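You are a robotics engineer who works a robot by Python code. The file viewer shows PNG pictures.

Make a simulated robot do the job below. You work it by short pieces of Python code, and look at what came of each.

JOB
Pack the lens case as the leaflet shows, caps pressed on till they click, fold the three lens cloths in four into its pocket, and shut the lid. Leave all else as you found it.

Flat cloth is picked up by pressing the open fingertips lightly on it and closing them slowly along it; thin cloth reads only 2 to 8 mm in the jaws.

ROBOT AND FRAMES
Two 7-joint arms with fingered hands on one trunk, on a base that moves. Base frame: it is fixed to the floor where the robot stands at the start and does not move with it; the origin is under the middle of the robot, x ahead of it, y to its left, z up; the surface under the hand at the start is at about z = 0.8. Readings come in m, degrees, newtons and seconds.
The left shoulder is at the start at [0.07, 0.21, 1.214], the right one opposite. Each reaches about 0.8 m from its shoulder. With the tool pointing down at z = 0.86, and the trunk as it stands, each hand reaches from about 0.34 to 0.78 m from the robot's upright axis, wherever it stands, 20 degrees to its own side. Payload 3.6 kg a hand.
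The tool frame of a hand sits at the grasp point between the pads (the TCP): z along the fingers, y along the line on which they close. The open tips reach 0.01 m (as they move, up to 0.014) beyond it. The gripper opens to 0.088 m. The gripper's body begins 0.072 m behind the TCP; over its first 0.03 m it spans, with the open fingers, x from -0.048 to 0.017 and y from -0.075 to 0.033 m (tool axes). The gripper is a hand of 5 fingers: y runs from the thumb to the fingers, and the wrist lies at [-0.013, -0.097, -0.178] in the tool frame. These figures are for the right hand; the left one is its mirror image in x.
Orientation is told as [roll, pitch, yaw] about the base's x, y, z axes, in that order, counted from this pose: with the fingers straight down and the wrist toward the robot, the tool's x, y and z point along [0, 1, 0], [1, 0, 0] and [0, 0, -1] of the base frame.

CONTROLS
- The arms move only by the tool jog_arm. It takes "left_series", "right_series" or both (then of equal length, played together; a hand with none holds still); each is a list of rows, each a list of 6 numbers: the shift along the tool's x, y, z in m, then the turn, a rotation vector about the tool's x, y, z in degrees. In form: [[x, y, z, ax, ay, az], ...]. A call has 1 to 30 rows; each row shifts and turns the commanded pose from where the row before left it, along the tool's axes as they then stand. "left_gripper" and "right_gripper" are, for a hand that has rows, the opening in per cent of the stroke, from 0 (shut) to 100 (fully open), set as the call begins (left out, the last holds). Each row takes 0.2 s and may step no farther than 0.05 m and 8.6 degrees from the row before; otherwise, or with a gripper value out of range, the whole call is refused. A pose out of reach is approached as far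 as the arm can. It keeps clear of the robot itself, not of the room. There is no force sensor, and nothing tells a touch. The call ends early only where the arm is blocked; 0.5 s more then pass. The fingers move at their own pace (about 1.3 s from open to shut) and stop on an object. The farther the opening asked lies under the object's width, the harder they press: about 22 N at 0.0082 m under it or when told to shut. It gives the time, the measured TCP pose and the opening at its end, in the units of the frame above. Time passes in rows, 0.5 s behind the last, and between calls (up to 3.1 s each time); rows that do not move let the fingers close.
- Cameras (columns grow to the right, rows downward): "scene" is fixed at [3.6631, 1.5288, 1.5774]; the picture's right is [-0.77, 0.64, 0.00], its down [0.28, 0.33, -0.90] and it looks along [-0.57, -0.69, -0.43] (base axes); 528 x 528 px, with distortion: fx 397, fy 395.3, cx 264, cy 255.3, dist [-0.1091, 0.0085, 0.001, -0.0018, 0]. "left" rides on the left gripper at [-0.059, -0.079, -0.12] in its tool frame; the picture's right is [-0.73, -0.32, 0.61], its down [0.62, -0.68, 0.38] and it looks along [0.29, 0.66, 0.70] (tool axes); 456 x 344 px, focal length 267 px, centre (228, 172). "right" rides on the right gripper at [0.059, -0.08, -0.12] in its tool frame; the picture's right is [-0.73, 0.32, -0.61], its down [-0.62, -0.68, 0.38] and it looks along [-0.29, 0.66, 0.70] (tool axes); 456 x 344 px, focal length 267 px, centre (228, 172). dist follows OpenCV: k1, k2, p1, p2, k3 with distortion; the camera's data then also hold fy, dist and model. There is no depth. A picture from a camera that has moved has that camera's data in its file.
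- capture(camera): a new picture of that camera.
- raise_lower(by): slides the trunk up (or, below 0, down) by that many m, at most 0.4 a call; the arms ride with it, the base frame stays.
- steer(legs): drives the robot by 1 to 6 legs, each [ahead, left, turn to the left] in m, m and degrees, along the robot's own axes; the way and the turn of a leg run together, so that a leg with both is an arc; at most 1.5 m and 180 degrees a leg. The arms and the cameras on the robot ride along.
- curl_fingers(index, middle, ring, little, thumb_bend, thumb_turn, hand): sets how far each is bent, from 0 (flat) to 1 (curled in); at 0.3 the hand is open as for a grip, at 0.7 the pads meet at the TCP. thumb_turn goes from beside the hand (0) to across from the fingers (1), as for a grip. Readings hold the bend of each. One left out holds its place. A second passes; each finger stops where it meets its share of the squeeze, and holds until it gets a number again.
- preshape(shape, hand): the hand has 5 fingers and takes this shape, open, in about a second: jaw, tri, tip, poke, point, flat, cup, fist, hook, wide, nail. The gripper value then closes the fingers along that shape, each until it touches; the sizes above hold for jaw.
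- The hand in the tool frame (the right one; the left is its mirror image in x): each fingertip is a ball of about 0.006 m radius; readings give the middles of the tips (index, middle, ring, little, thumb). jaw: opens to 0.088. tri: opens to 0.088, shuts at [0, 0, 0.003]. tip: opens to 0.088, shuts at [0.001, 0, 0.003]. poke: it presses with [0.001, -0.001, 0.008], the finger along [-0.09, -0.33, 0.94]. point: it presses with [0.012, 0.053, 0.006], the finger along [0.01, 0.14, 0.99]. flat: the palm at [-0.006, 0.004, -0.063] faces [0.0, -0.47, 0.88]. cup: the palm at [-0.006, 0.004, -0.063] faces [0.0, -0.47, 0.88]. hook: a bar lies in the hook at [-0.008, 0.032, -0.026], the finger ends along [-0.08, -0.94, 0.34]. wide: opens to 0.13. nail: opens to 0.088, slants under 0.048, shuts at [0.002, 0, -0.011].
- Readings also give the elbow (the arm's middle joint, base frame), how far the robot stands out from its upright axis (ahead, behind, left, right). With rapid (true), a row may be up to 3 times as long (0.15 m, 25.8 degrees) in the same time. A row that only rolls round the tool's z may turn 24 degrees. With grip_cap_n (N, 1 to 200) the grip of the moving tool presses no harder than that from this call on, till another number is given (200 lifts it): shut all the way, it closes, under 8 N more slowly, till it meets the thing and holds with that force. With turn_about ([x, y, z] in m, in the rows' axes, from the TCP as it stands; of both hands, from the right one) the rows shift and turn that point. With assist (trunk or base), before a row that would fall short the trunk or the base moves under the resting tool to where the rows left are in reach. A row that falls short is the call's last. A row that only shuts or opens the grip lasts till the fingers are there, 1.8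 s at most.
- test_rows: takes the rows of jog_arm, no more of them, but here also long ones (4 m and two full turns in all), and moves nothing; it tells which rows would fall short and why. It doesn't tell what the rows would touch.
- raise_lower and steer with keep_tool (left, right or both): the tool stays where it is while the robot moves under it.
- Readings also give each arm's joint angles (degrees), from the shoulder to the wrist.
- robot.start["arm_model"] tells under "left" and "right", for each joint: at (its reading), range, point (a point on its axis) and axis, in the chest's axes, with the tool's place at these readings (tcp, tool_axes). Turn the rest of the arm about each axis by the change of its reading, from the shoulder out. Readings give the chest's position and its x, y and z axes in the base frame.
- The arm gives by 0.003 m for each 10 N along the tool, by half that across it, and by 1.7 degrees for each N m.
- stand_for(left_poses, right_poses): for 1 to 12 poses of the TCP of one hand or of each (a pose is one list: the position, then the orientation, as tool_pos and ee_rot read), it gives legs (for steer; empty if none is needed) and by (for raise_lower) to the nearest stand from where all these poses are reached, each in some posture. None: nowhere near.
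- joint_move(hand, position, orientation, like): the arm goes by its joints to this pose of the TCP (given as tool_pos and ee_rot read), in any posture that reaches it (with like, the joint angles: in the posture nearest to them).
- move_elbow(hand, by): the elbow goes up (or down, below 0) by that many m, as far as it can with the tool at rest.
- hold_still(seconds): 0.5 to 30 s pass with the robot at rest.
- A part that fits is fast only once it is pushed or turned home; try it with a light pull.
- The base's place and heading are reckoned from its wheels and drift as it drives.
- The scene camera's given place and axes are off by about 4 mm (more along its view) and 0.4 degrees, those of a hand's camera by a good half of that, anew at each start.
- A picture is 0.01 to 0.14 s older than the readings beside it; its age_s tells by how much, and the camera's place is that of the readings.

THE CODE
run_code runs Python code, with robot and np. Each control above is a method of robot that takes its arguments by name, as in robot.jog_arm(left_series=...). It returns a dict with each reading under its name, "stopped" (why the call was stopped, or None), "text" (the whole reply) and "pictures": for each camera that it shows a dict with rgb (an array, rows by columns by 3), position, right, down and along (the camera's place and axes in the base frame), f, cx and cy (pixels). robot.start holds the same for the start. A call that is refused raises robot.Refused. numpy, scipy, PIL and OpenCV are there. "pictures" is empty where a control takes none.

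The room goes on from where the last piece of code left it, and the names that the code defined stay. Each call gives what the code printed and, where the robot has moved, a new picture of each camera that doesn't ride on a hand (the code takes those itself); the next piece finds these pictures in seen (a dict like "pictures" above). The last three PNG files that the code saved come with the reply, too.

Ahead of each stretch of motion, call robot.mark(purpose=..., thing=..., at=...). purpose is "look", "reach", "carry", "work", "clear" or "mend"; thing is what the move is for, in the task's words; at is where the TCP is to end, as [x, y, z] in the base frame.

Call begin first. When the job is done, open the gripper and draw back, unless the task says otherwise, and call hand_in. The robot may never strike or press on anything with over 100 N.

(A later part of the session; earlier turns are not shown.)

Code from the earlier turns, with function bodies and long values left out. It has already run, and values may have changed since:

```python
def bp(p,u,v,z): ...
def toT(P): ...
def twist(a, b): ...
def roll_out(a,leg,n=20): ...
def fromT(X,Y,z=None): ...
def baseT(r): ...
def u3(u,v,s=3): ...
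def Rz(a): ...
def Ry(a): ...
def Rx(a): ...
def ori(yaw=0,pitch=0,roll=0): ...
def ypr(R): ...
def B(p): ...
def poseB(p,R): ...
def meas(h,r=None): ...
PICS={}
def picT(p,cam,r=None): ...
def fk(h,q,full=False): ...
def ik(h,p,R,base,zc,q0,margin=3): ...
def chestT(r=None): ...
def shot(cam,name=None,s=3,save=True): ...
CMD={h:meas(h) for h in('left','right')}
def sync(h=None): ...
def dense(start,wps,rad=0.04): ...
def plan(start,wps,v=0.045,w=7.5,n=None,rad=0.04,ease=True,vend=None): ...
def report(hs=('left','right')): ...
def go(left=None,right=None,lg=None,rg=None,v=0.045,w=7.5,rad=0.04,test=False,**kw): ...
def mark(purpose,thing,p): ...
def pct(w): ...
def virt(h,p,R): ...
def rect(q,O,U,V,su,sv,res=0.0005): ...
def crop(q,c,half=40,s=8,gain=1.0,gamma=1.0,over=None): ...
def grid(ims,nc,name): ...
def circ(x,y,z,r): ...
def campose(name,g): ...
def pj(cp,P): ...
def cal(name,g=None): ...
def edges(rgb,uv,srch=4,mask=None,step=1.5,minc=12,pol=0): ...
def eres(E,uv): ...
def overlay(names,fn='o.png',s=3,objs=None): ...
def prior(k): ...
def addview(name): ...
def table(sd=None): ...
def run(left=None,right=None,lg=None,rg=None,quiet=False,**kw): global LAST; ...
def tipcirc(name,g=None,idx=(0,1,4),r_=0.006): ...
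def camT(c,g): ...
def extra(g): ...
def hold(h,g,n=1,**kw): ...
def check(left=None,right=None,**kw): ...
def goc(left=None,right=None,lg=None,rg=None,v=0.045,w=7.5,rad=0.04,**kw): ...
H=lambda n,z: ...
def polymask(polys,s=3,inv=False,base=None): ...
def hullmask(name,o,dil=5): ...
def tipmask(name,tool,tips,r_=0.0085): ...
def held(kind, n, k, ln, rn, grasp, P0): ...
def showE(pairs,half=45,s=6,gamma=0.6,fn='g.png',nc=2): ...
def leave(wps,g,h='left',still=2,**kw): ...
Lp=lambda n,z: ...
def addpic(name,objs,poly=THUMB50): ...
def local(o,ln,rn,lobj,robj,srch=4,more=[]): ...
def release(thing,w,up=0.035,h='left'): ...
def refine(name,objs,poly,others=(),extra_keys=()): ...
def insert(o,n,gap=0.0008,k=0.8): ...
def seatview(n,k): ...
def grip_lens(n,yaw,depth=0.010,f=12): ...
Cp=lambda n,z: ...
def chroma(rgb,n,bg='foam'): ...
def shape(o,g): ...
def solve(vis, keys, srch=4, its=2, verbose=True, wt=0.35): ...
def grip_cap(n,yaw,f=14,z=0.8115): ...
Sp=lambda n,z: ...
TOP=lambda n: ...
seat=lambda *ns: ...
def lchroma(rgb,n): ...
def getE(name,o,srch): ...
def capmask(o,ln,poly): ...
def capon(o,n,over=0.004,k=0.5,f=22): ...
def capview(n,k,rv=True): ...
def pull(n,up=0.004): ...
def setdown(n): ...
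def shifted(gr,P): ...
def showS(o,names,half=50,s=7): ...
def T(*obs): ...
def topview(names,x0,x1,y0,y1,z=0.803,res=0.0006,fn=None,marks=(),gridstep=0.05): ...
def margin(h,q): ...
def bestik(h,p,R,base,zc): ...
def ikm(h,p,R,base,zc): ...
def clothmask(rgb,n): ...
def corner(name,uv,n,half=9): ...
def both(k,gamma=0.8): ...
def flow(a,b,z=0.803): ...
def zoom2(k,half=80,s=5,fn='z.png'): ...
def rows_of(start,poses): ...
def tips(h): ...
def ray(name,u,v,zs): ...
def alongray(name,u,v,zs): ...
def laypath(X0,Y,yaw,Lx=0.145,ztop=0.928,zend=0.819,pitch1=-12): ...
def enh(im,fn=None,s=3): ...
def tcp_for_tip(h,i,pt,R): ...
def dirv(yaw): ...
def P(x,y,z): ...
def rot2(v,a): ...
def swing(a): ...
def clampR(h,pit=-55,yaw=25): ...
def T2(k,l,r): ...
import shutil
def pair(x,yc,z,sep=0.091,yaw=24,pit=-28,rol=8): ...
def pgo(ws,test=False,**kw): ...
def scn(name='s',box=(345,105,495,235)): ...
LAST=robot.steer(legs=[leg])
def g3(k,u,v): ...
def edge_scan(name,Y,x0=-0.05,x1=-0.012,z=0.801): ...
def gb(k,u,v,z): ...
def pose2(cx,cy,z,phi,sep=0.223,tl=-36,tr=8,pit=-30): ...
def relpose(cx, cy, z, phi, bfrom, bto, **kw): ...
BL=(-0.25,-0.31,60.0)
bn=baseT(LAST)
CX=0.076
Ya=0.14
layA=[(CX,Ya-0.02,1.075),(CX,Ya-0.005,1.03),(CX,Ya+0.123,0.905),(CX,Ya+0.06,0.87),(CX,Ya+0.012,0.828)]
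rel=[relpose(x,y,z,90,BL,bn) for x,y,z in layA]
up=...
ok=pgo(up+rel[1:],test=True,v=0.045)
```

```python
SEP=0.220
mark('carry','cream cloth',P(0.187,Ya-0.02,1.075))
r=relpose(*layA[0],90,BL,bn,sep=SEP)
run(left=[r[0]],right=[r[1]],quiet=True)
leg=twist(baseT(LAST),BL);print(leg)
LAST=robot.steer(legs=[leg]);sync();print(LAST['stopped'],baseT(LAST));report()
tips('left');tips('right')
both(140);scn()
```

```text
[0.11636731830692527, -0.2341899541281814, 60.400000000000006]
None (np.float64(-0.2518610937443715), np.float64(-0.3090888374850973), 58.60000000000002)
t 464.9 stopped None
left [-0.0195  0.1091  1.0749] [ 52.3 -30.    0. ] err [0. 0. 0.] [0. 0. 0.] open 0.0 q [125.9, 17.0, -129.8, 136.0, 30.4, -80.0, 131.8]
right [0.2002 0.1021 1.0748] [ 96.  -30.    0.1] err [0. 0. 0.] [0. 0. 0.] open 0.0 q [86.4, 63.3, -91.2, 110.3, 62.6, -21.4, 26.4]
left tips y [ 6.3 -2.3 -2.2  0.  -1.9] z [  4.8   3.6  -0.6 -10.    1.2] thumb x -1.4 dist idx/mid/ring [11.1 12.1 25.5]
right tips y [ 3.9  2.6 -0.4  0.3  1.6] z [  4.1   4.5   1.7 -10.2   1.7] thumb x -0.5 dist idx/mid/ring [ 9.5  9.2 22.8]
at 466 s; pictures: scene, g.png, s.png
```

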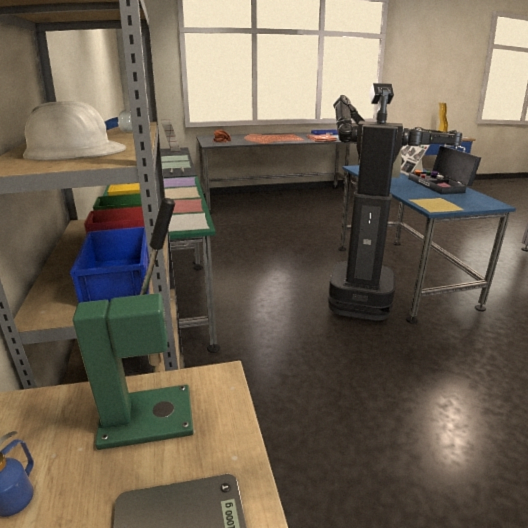

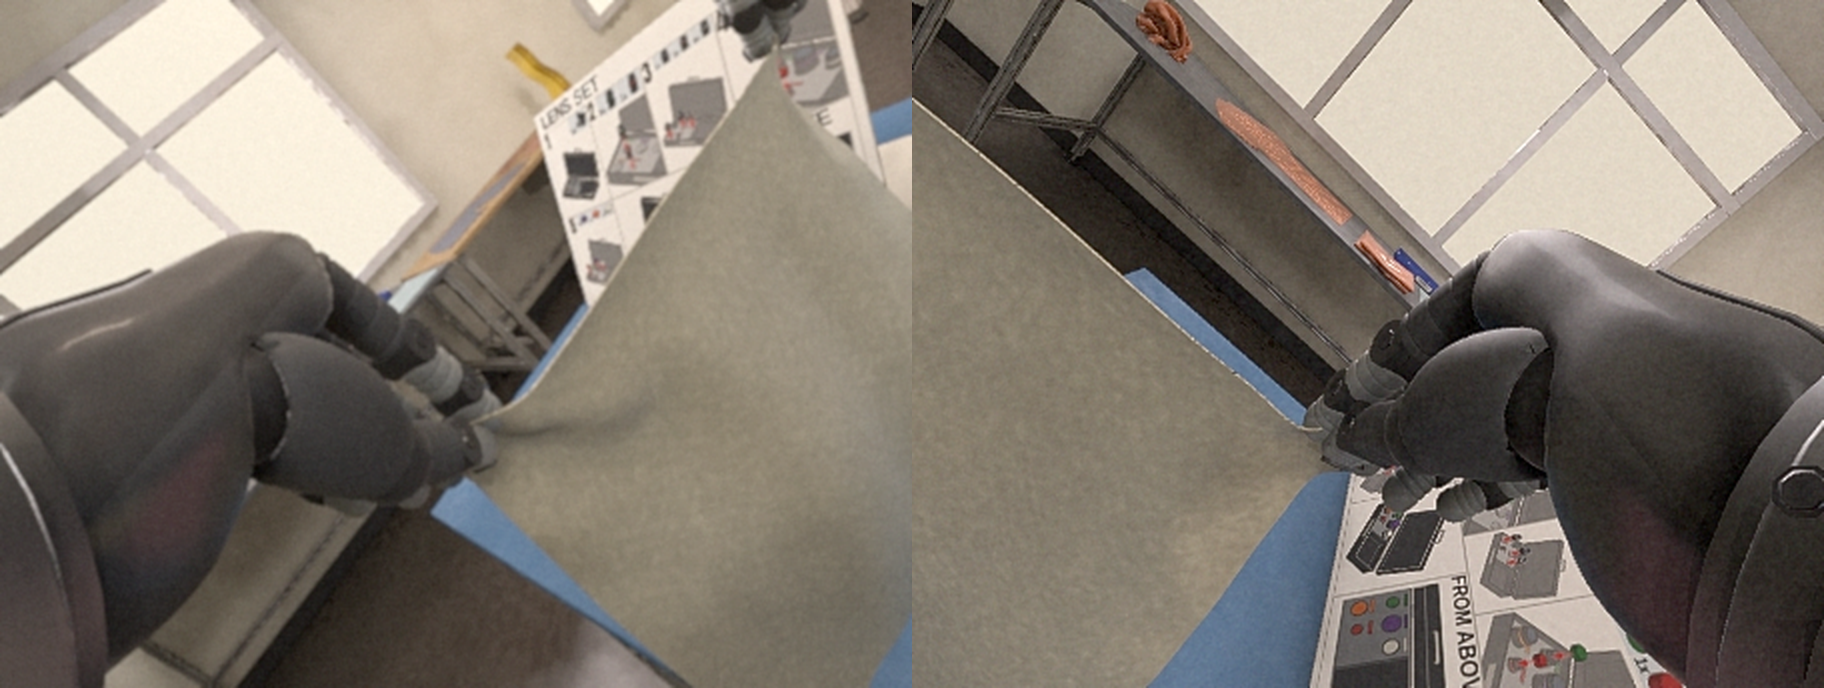

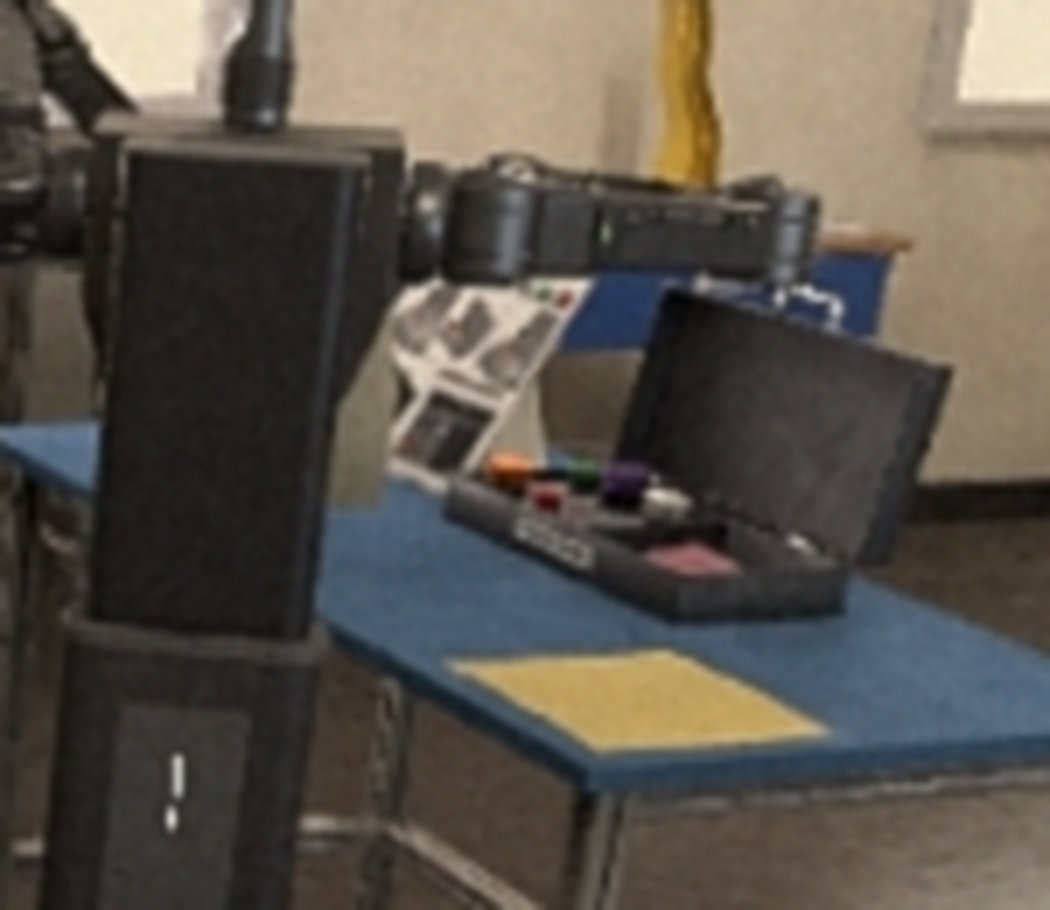

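```python
print(gb(140,432,514,0.801))
for Y in (0.25,0.3,0.35,0.4,0.5,0.6):
    print(Y,edge_scan('l140',Y,x0=-0.06,x1=0.0))
c=cal('l140');print(c['position'])
for u,v in ((500,510),(560,565),(620,620),(665,660)):
    # cloth's left edge, cut with planes Y=const
    p0=c['position'];d=bp(c,u/2,v/2,0.8)-p0
    print([np.round(p0+d*(Y-p0[1])/d[1],3) for Y in (0.12,0.135)])
grid([crop(PICS['l140'],(280,290),half=70,s=7,gamma=0.8)],1,'z.png')
```

```text
[0.0016 0.6599 0.801 ]
0.25 (-0.0102, -13.9)
0.3 (-0.0074, -18.0)
0.35 (-0.0066, -18.6)
0.4 (-0.005, -20.3)
0.5 (-0.0022, -17.9)
0.6 (-0.001, -21.4)
[-0.0518 -0.0337  1.1386]
[array([-0.025,  0.12 ,  1.045]), array([-0.023,  0.135,  1.036])]
[array([-0.026,  0.12 ,  1.014]), array([-0.023,  0.135,  1.002])]
[array([-0.027,  0.12 ,  0.979]), array([-0.024,  0.135,  0.964])]
[array([-0.027,  0.12 ,  0.952]), array([-0.024,  0.135,  0.933])]
at 466 s; pictures: z.png
```

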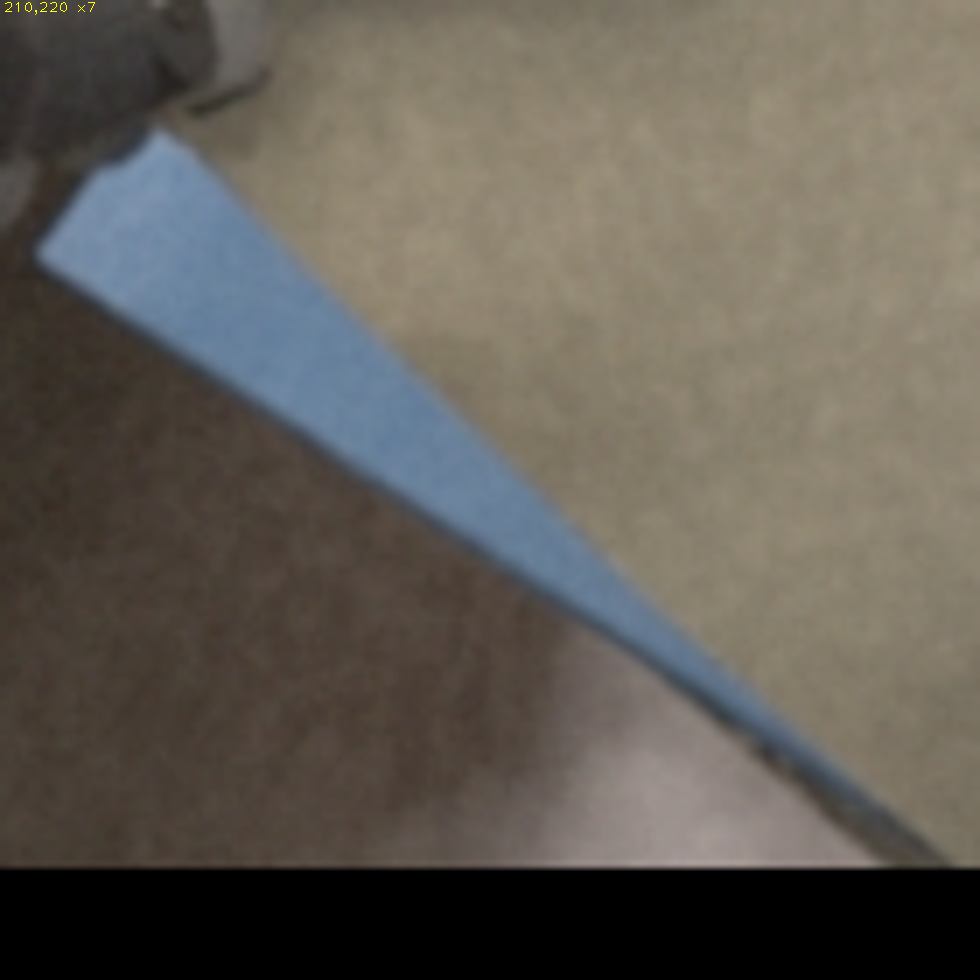

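```python
def lp(y,z,dx=0.0,phi=88.7,**kw):
    kw.setdefault('sep',SEP)
    return pose2(0.0815+0.022*(y-0.14)+dx,y,z,phi,**kw)
w1=[lp(0.108,1.056),lp(0.122,1.039),lp(0.25,0.911)]
w2=[lp(0.21,0.888),lp(0.172,0.858)]
ok=pgo(w1+w2+[lp(0.143,0.828)],test=True,v=0.03);print(ok)
if ok:
    mark('work','cream cloth',lp(0.143,0.828)[1][0])
    pgo(w1,v=0.018,rad=0.012)
    both(141); shutil.copy('g.png','g0.png')
    pgo(w2,v=0.016,rad=0.02)
    tips('left');tips('right')
    both(142)
    topview(['l142','r142'],-0.08,0.28,0.04,0.36,z=0.802,res=0.0005,fn='t1.png')
```

```text
True
t 469.1 stopped None
left [-0.0263  0.2524  0.9102] [ 52.7 -29.9  -0. ] err [-0.3 -0.1 -0.8] [-0.08  0.06 -0.  ] open 0.0 q [87.7, 33.8, -125.0, 105.7, -3.3, -62.2, 117.6]
right [0.1926 0.2486 0.9114] [ 96.4 -30.    0.3] err [-1.3  1.1  0.4] [-0.03  0.26 -0.15] open 0.0 q [78.3, 27.8, -108.7, 62.6, 60.0, 3.8, 30.9]
t 471.0 stopped None
left [-0.0279  0.1748  0.858 ] [ 52.7 -30.    0.1] err [-0.2  0.3  0. ] [0.05 0.07 0.05] open 0.0 q [72.8, 30.8, -119.4, 109.2, -12.0, -74.9, 115.5]
right [0.1914 0.1703 0.8585] [ 96.5 -30.    0.1] err [-0.8  0.8  0.5] [-0.01  0.09 -0.15] open 0.0 q [56.4, 40.3, -83.3, 77.0, 48.7, -2.8, 19.5]
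left tips y [ 6.3 -2.3 -2.2  0.  -1.9] z [  4.8   3.6  -0.6 -10.    1.2] thumb x -1.4 dist idx/mid/ring [11.1 12.1 25.5]
right tips y [ 3.9  2.6 -0.4  0.3  2.2] z [  4.1   4.5   1.7 -10.2   1.9] thumb x -0.4 dist idx/mid/ring [ 9.2  9.2 22.9]
at 471 s; pictures: scene, g0.png, g.png, t1.png
```

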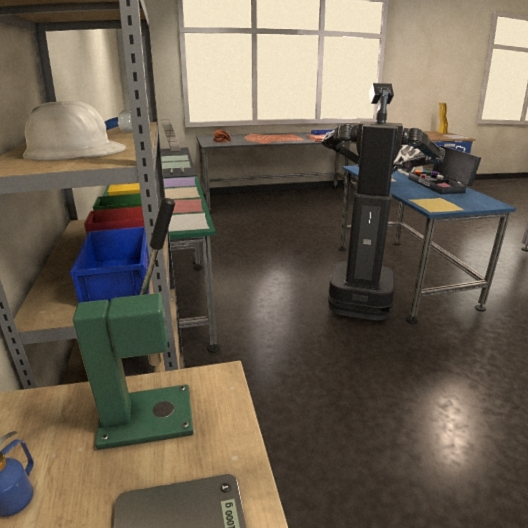

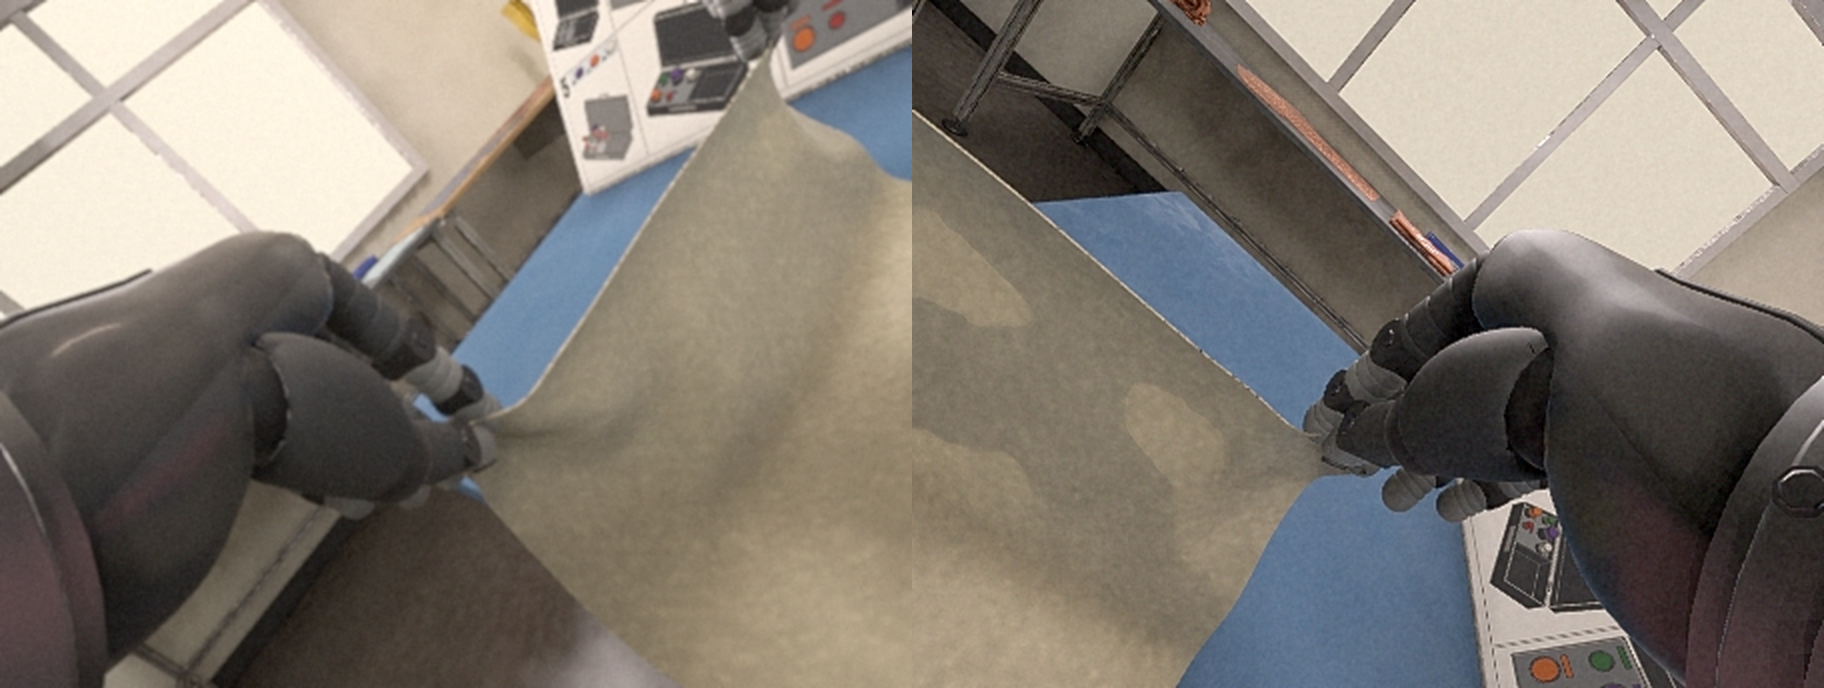

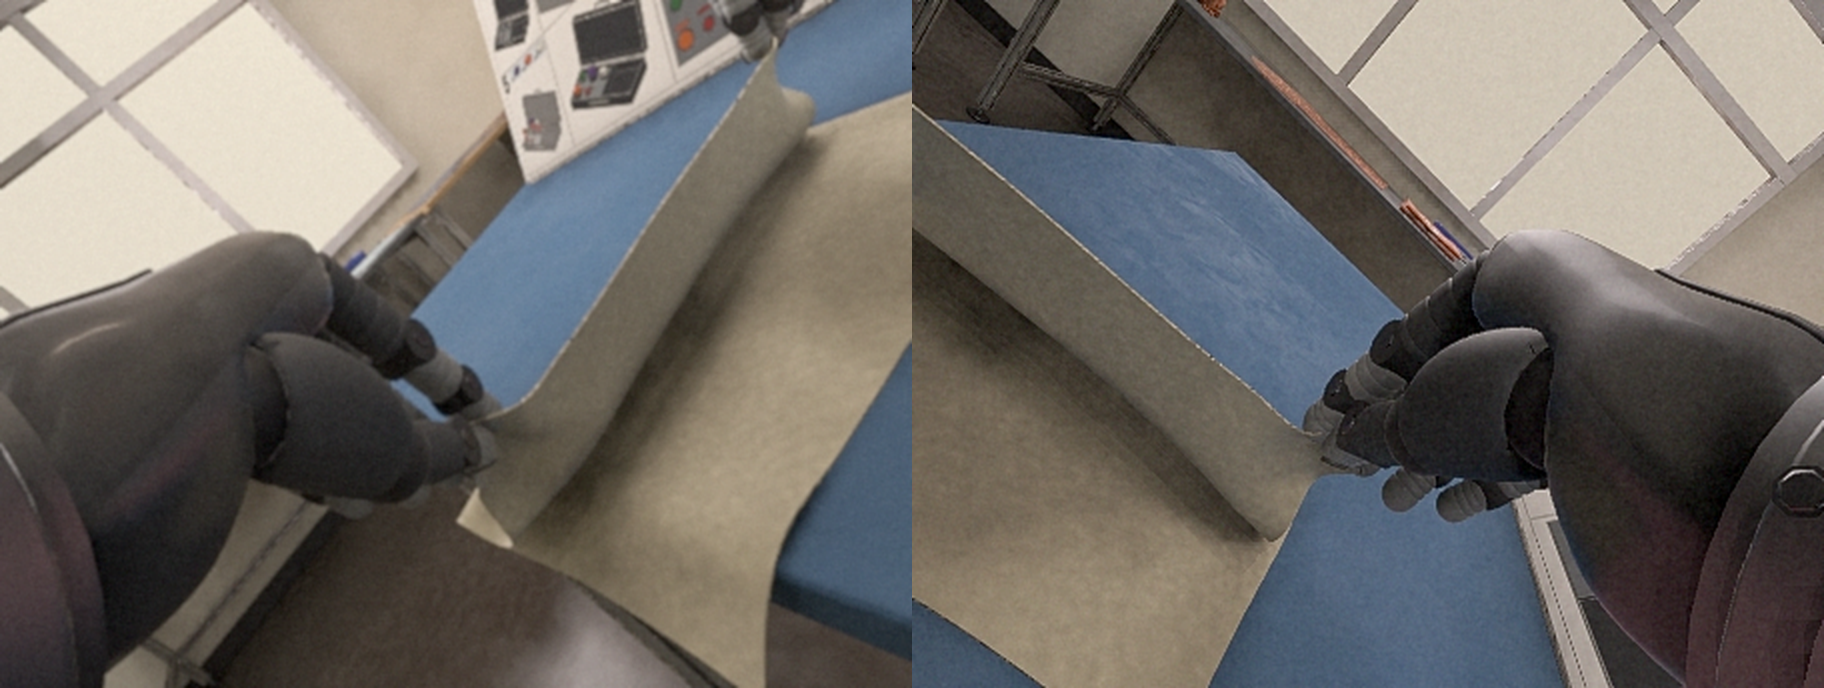

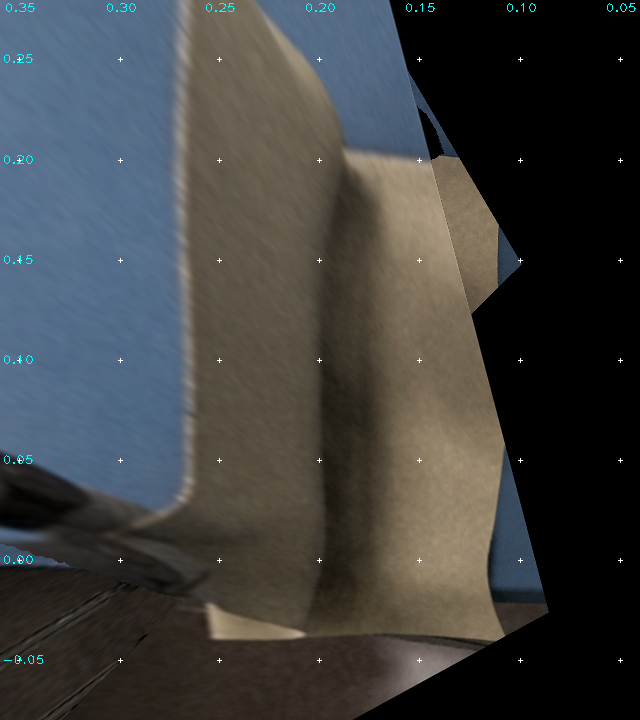

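```python
pgo([lp(0.124,0.826,dx=-0.003)],v=0.011)
both(143); shutil.copy('g.png','g0.png')
mark('clear','cream cloth',P(0.17,0.09,0.90))
pgo([lp(0.119,0.827,dx=-0.003)],v=0.002,lg=pct(0.024),rg=pct(0.024))
pgo([lp(0.108,0.85,dx=-0.003),lp(0.10,0.895,dx=-0.003,pit=-22,tl=-45)],v=0.02)
both(144)
topview(['l144','r144'],-0.08,0.28,0.04,0.36,z=0.804,res=0.0005,fn='t1.png')
```

```text
t 473.4 stopped None
left [-0.0315  0.1266  0.8257] [ 52.7 -30.    0.2] err [ 0.3  0.1 -0.3] [0.1  0.14 0.1 ] open 0.0 q [56.9, 30.3, -109.3, 109.2, -21.1, -79.0, 107.8]
right [0.1872 0.1213 0.8266] [ 96.4 -30.    0.2] err [-0.9 -0.2  0.6] [-0.02  0.17 -0.2 ] open 0.0 q [44.3, 45.1, -73.9, 83.1, 43.6, -2.4, 16.8]
t 476.1 stopped None
left [-0.0319  0.1215  0.8266] [ 52.7 -29.9   0.2] err [ 0.1 -0.  -0.4] [0.03 0.2  0.1 ] open 0.0224 q [50.4, 31.6, -102.0, 109.7, -24.0, -77.6, 102.1]
right [0.1864 0.1166 0.8274] [ 96.4 -30.    0.2] err [-1.6  0.1  0.4] [-0.02  0.17 -0.2 ] open 0.0233 q [43.3, 45.8, -73.0, 84.2, 43.2, -2.7, 16.7]
t 478.3 stopped None
left [-0.0334  0.1031  0.8947] [ 43.5 -22.2   0. ] err [-1.   0.6 -0.3] [ 0.14 -0.14 -0.2 ] open 0.0224 q [53.0, 38.0, -91.1, 124.3, -6.5, -73.7, 83.7]
right [0.1853 0.0976 0.8957] [ 96.8 -21.9   0. ] err [-2.3  0.1  0.7] [-0.1  -0.01  0.1 ] open 0.0233 q [52.4, 53.6, -74.1, 99.0, 50.7, -20.6, 17.5]
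at 478 s; pictures: scene, g0.png, g.png, t1.png
```

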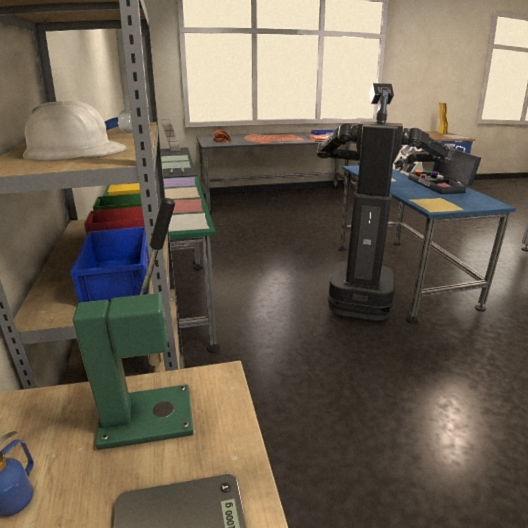

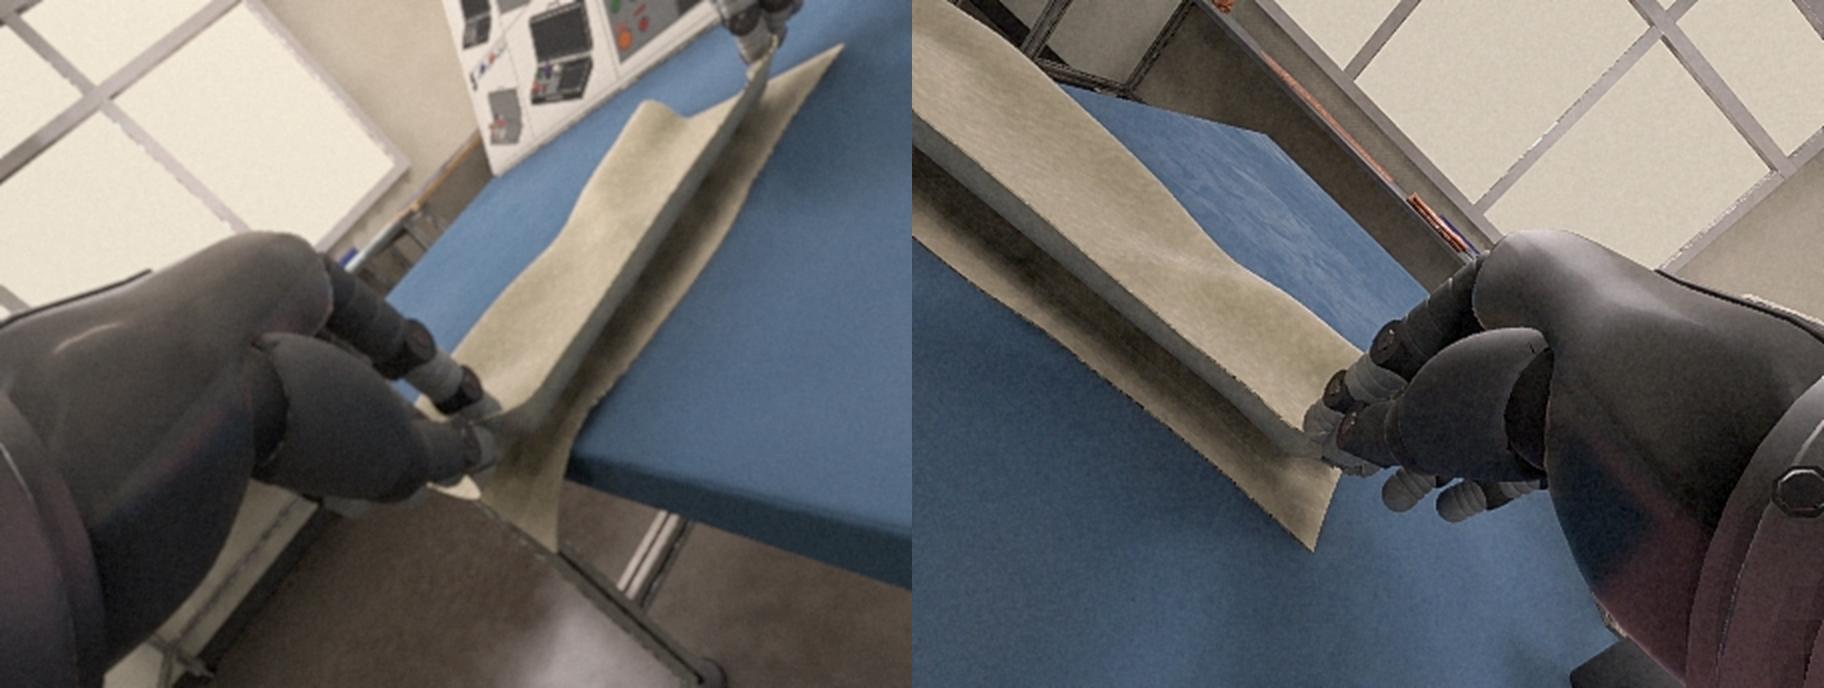

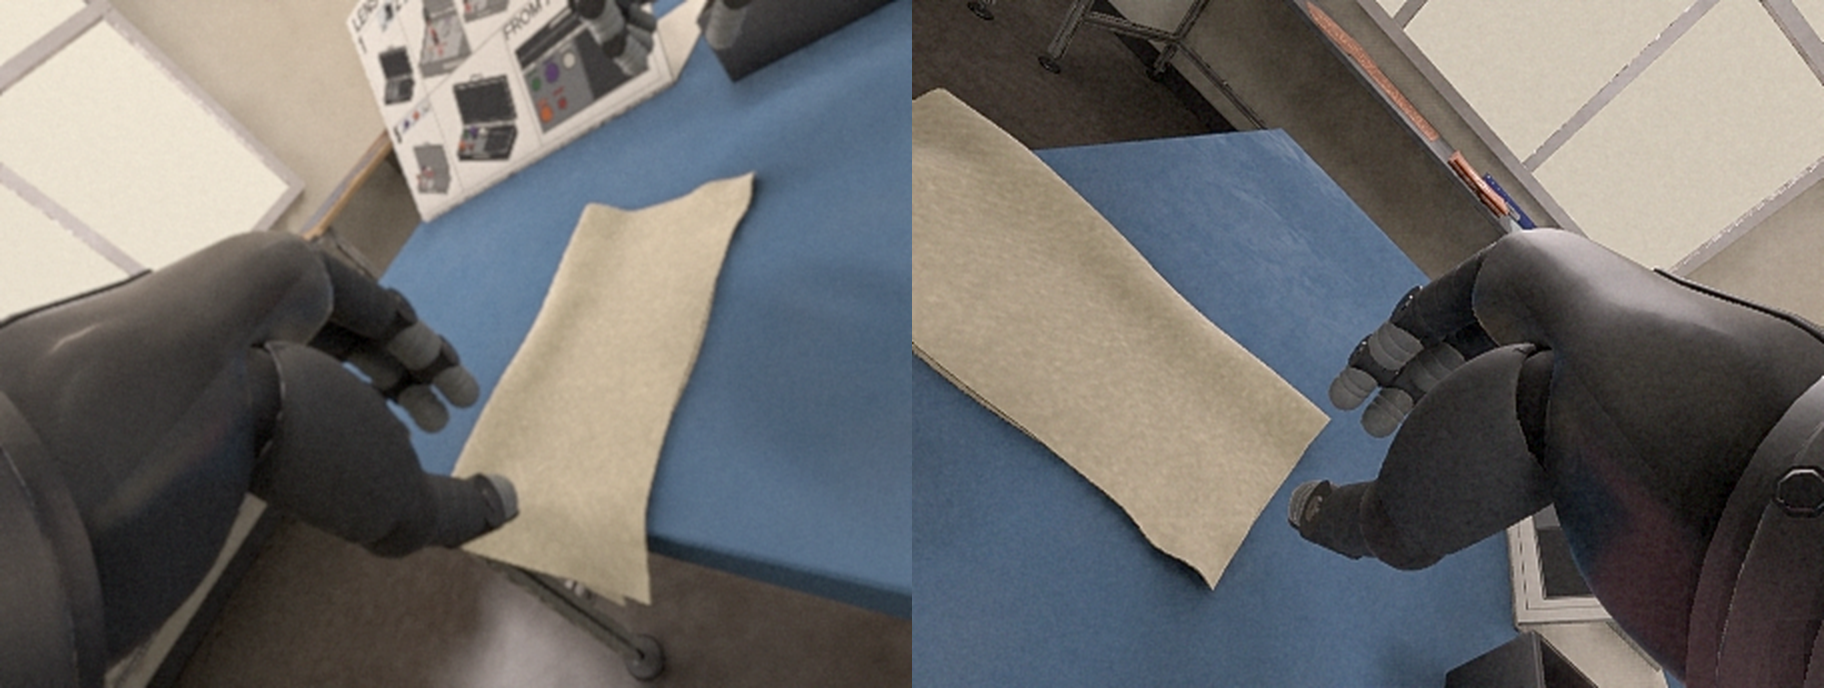

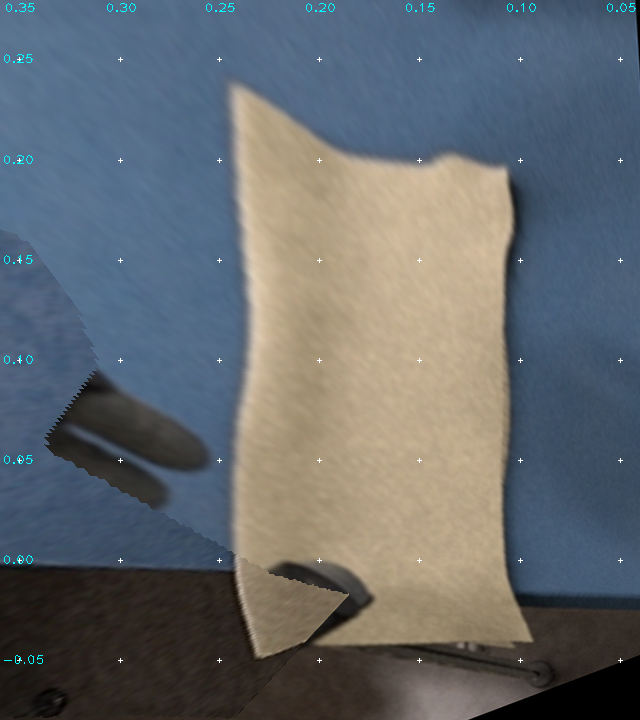

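```python
def sweep(b0,b1,pts):
    lg=twist(b0,b1); out=[]
    rel=[rot2(np.array(p[:2])-np.array(b0[:2]),-b0[2]) for p in pts]
    x=np.array(b0[:2],float);th=b0[2];N=50;tr=[]
    for i in range(N):
        x=x+rot2(np.array(lg[:2])/N,th+lg[2]/N/2); th+=lg[2]/N
        tr.append([x.copy()]+[x+rot2(r,th) for r in rel])
    return np.round(np.array(tr)[4::9],3)
B2=(-0.445,0.17,-1.0)
print(sweep(baseT(LAST),B2,[CMD['left'][0],CMD['right'][0]]).reshape(-1,6))
print(T(g3(143,557,552),g3(144,625,604)),gb(144,650,603,0.797),gb(144,945,90,0.80),edge_scan('l144',0.08,x1=0.0))
```

```text
[[-0.293 -0.274 -0.031  0.113  0.187  0.085]
 [-0.356 -0.2   -0.027  0.132  0.182  0.064]
 [-0.404 -0.115 -0.019  0.149  0.174  0.043]
 [-0.435 -0.023 -0.008  0.165  0.162  0.025]
 [-0.449  0.073  0.005  0.178  0.146  0.009]
 [-0.445  0.17   0.021  0.189  0.128 -0.003]]
(array([-0.0387,  0.1183,  0.7835]), np.float64(0.1)) [-0.0387  0.0983  0.797 ] [-0.0513  0.2376  0.8   ] (-0.0166, -26.0)
at 478 s; pictures: none, as the robot has not moved
```

```python
mark('reach','cream cloth',P(-0.027,0.12,0.81))
LAST=robot.steer(legs=[twist(baseT(LAST),B2)]);sync();print(LAST['stopped'],baseT(LAST))
both(145)
topview(['l145','r145'],-0.08,0.28,0.0,0.36,z=0.802,res=0.0005,fn='t1.png')
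report()
```

```text
None (np.float64(-0.43796746314016854), np.float64(0.16484414223916202), 0.799999999999983)
t 481.5 stopped None
left [0.0278 0.2071 0.8948] [-13.9 -22.2   0.1] err [0. 0. 0.] [0. 0. 0.] open 0.0224 q [53.0, 38.0, -91.1, 124.3, -6.6, -73.7, 83.7]
right [0.1409 0.0198 0.8957] [ 39.3 -21.9   0.1] err [0. 0. 0.] [0. 0. 0.] open 0.0233 q [52.3, 53.6, -74.1, 99.1, 50.7, -20.6, 17.6]
at 481 s; pictures: scene, g.png, t1.png
```

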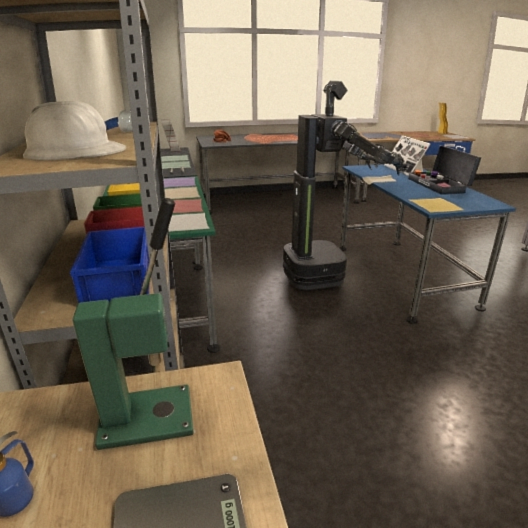

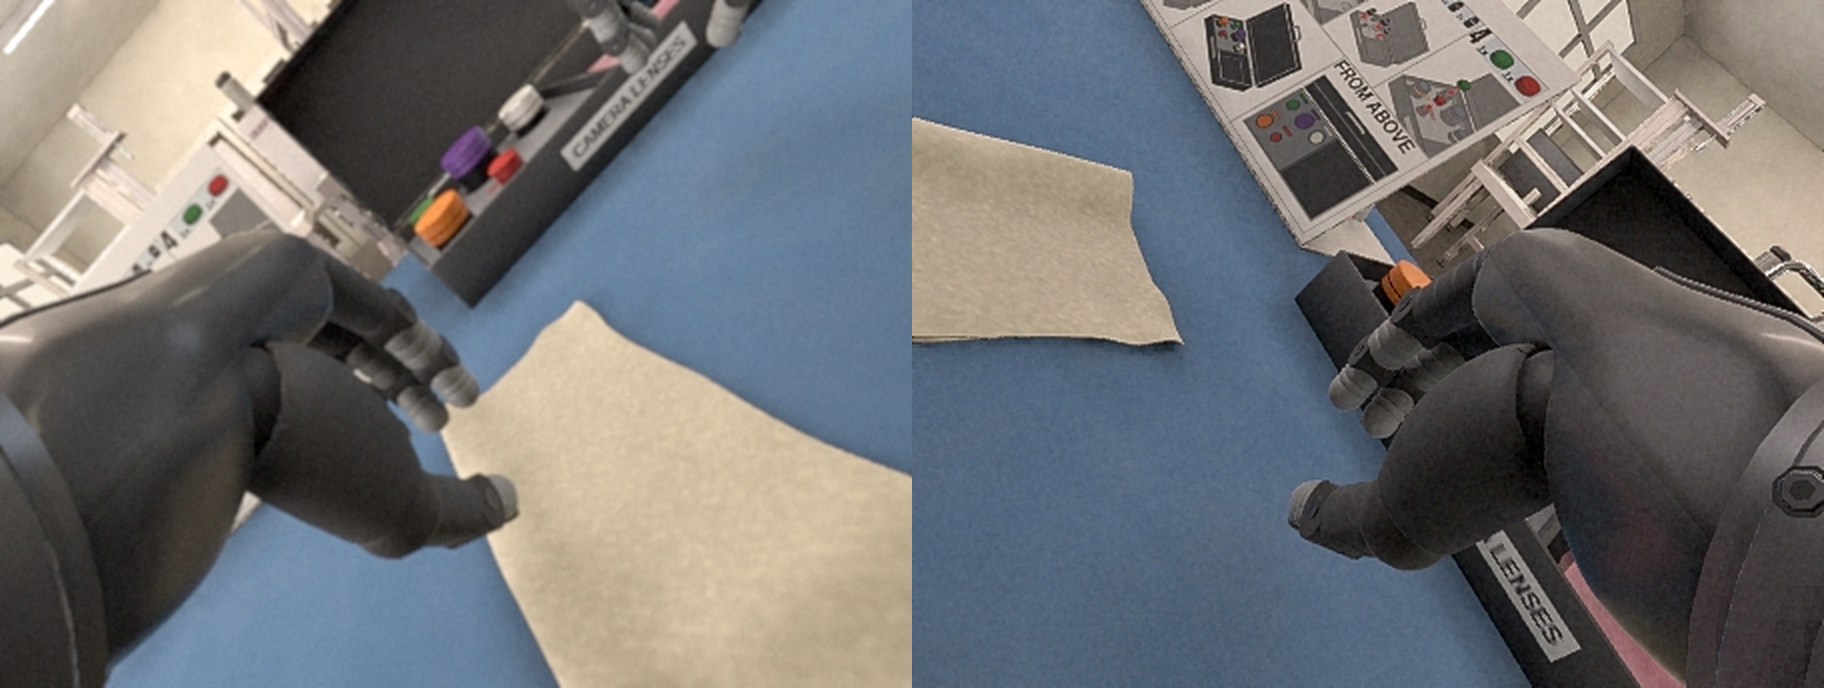

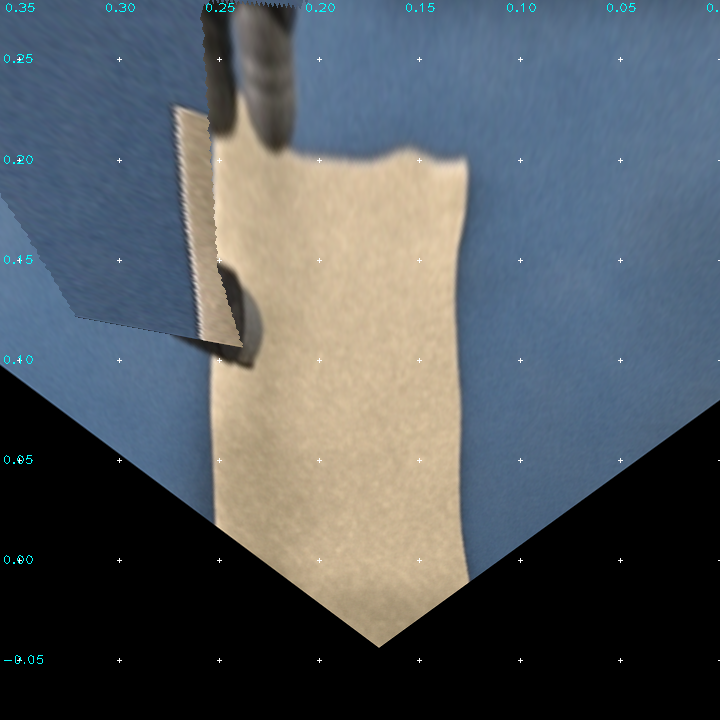

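```python
YL,YR=0.238,0.14
go(left=[(P(-0.06,YL+0.018,0.865),ori(-25,-30))],right=[(P(-0.06,YR-0.022,0.865),ori(25,-30))],lg=pct(0.048),rg=pct(0.048),v=0.04)
both(146); shutil.copy('g.png','g0.png')
go(left=[(P(-0.082,YL+0.02,0.84),ori(-25,-44)),(P(-0.08,YL+0.02,0.806),clampR('left'))],right=[(P(-0.082,YR-0.02,0.84),ori(25,-44)),(P(-0.08,YR-0.02,0.806),clampR('right'))],v=0.03,rad=0.02)
both(147)
for nm,Y in (('l146',0.10),('l146',0.08),('r146',0.09),('r146',0.28),('l146',0.28)):
    try: print(nm,Y,edge_scan(nm,Y,x0=-0.04,x1=0.0))
    except Exception as e: print(nm,Y,e)
```

```text
t 484.2 stopped None
left [-0.06    0.2575  0.8654] [-25.  -30.1  -0.1] err [-0.   1.5  0.4] [-0.12 -0.05 -0.05] open 0.0463 q [41.8, 56.0, -100.2, 133.5, -37.2, -58.8, 92.8]
right [-0.06    0.1186  0.8646] [ 24.9 -29.7  -0.1] err [ 0.   0.6 -0.4] [-0.21  0.24 -0.15] open 0.0486 q [-4.3, 38.8, -50.3, 132.4, -28.2, -47.5, 53.6]
t 485.8 stopped None
left [-0.08    0.2592  0.8059] [-24.7 -55.1  -0.3] err [-0.   1.2 -0.1] [-0.2  -0.02  0.05] open 0.0464 q [25.9, 47.8, -102.7, 107.4, -88.0, -68.2, 126.0]
right [-0.0804  0.1204  0.8052] [ 25.2 -55.   -0.1] err [-0.4  0.4 -0.8] [-0.05 -0.02  0.12] open 0.0488 q [-17.3, 31.8, -47.3, 106.5, -116.5, -34.2, 128.0]
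l146 0.1 (-0.0218, -13.5)
l146 0.08 (-0.0218, -14.5)
r146 0.09 (-0.0122, -2.2)
r146 0.28 (-0.0194, -16.2)
l146 0.28 (-0.031, -4.0)
at 486 s; pictures: scene, g0.png, g.png
```

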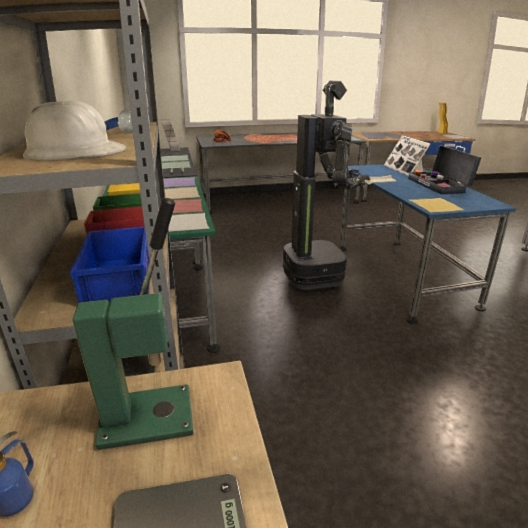

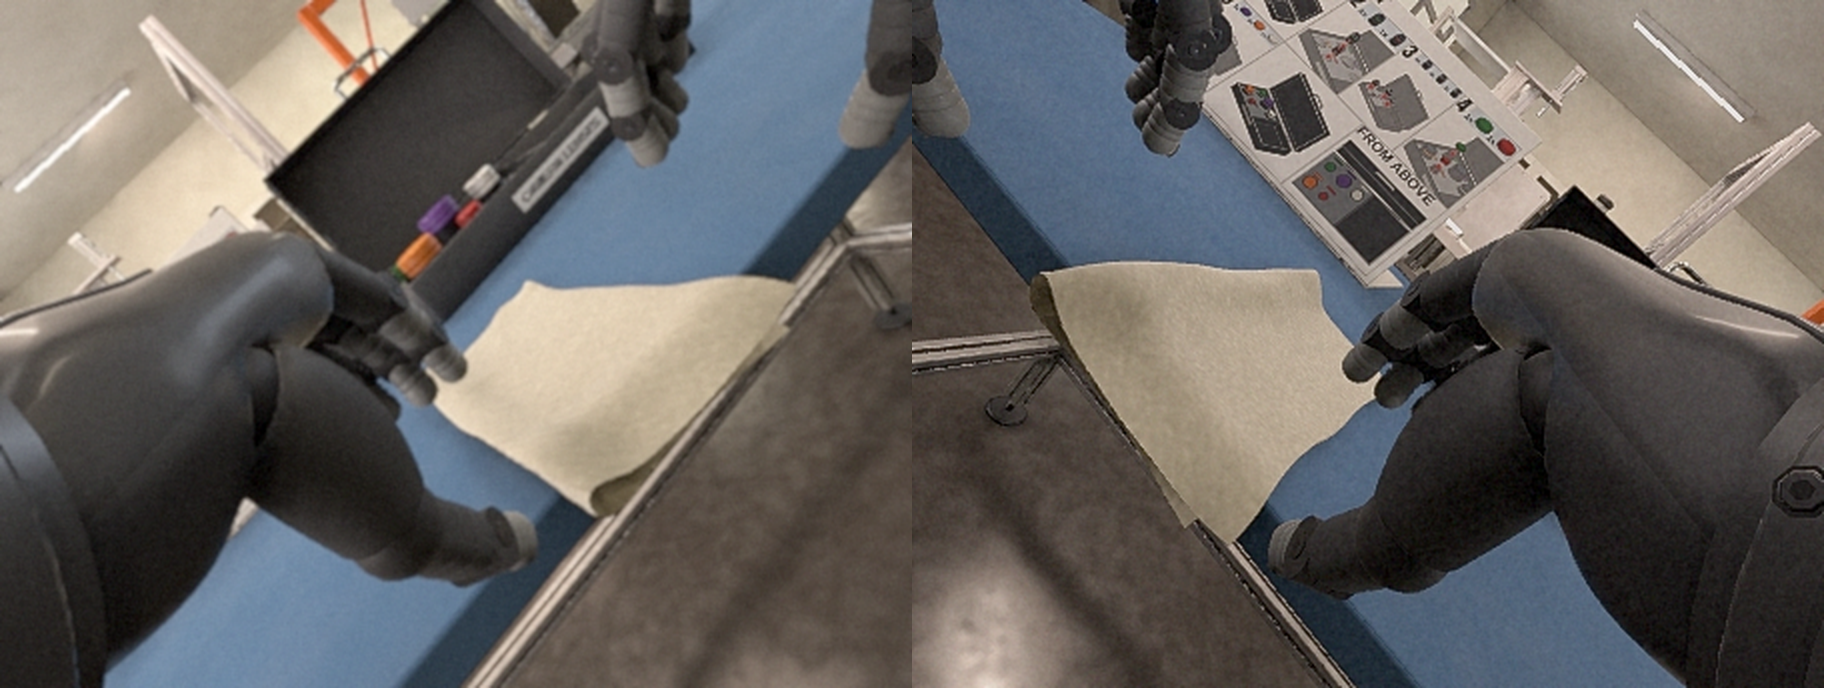

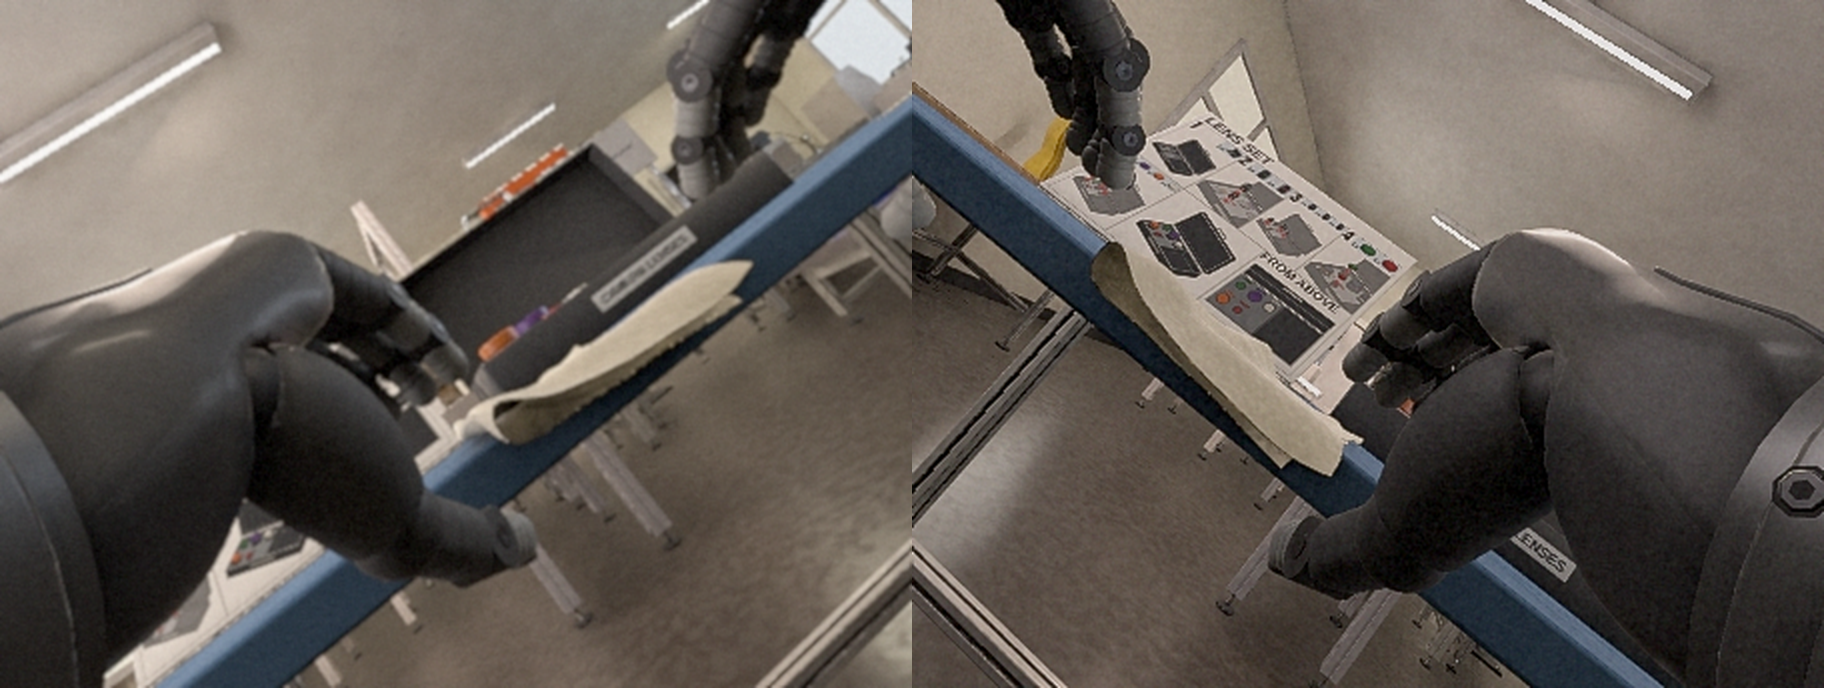

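```python
print('top K',T2(147,(753,262),(1331,476)))
print('bot K',T2(147,(741,299),(1279,468)))
print('fold',T2(147,(494,408),(1110,243)),T2(146,(592,494),(1040,274)))
print('fold low',T2(147,(510,443),(1092,277)))
grid([crop(PICS['l147'],(305,175),half=85,s=5),crop(PICS['r147'],(155,180),half=85,s=5)],2,'z.png')
```

```text
top K (array([-0.0367,  0.1203,  0.79  ]), np.float64(1.2))
bot K (array([-0.0394,  0.1368,  0.7815]), np.float64(0.5))
fold (array([-0.0462,  0.2416,  0.8075]), np.float64(0.1)) (array([-0.0468,  0.241 ,  0.8092]), np.float64(0.6))
fold low (array([-0.0369,  0.2438,  0.7931]), np.float64(0.5))
at 486 s; pictures: z.png
```

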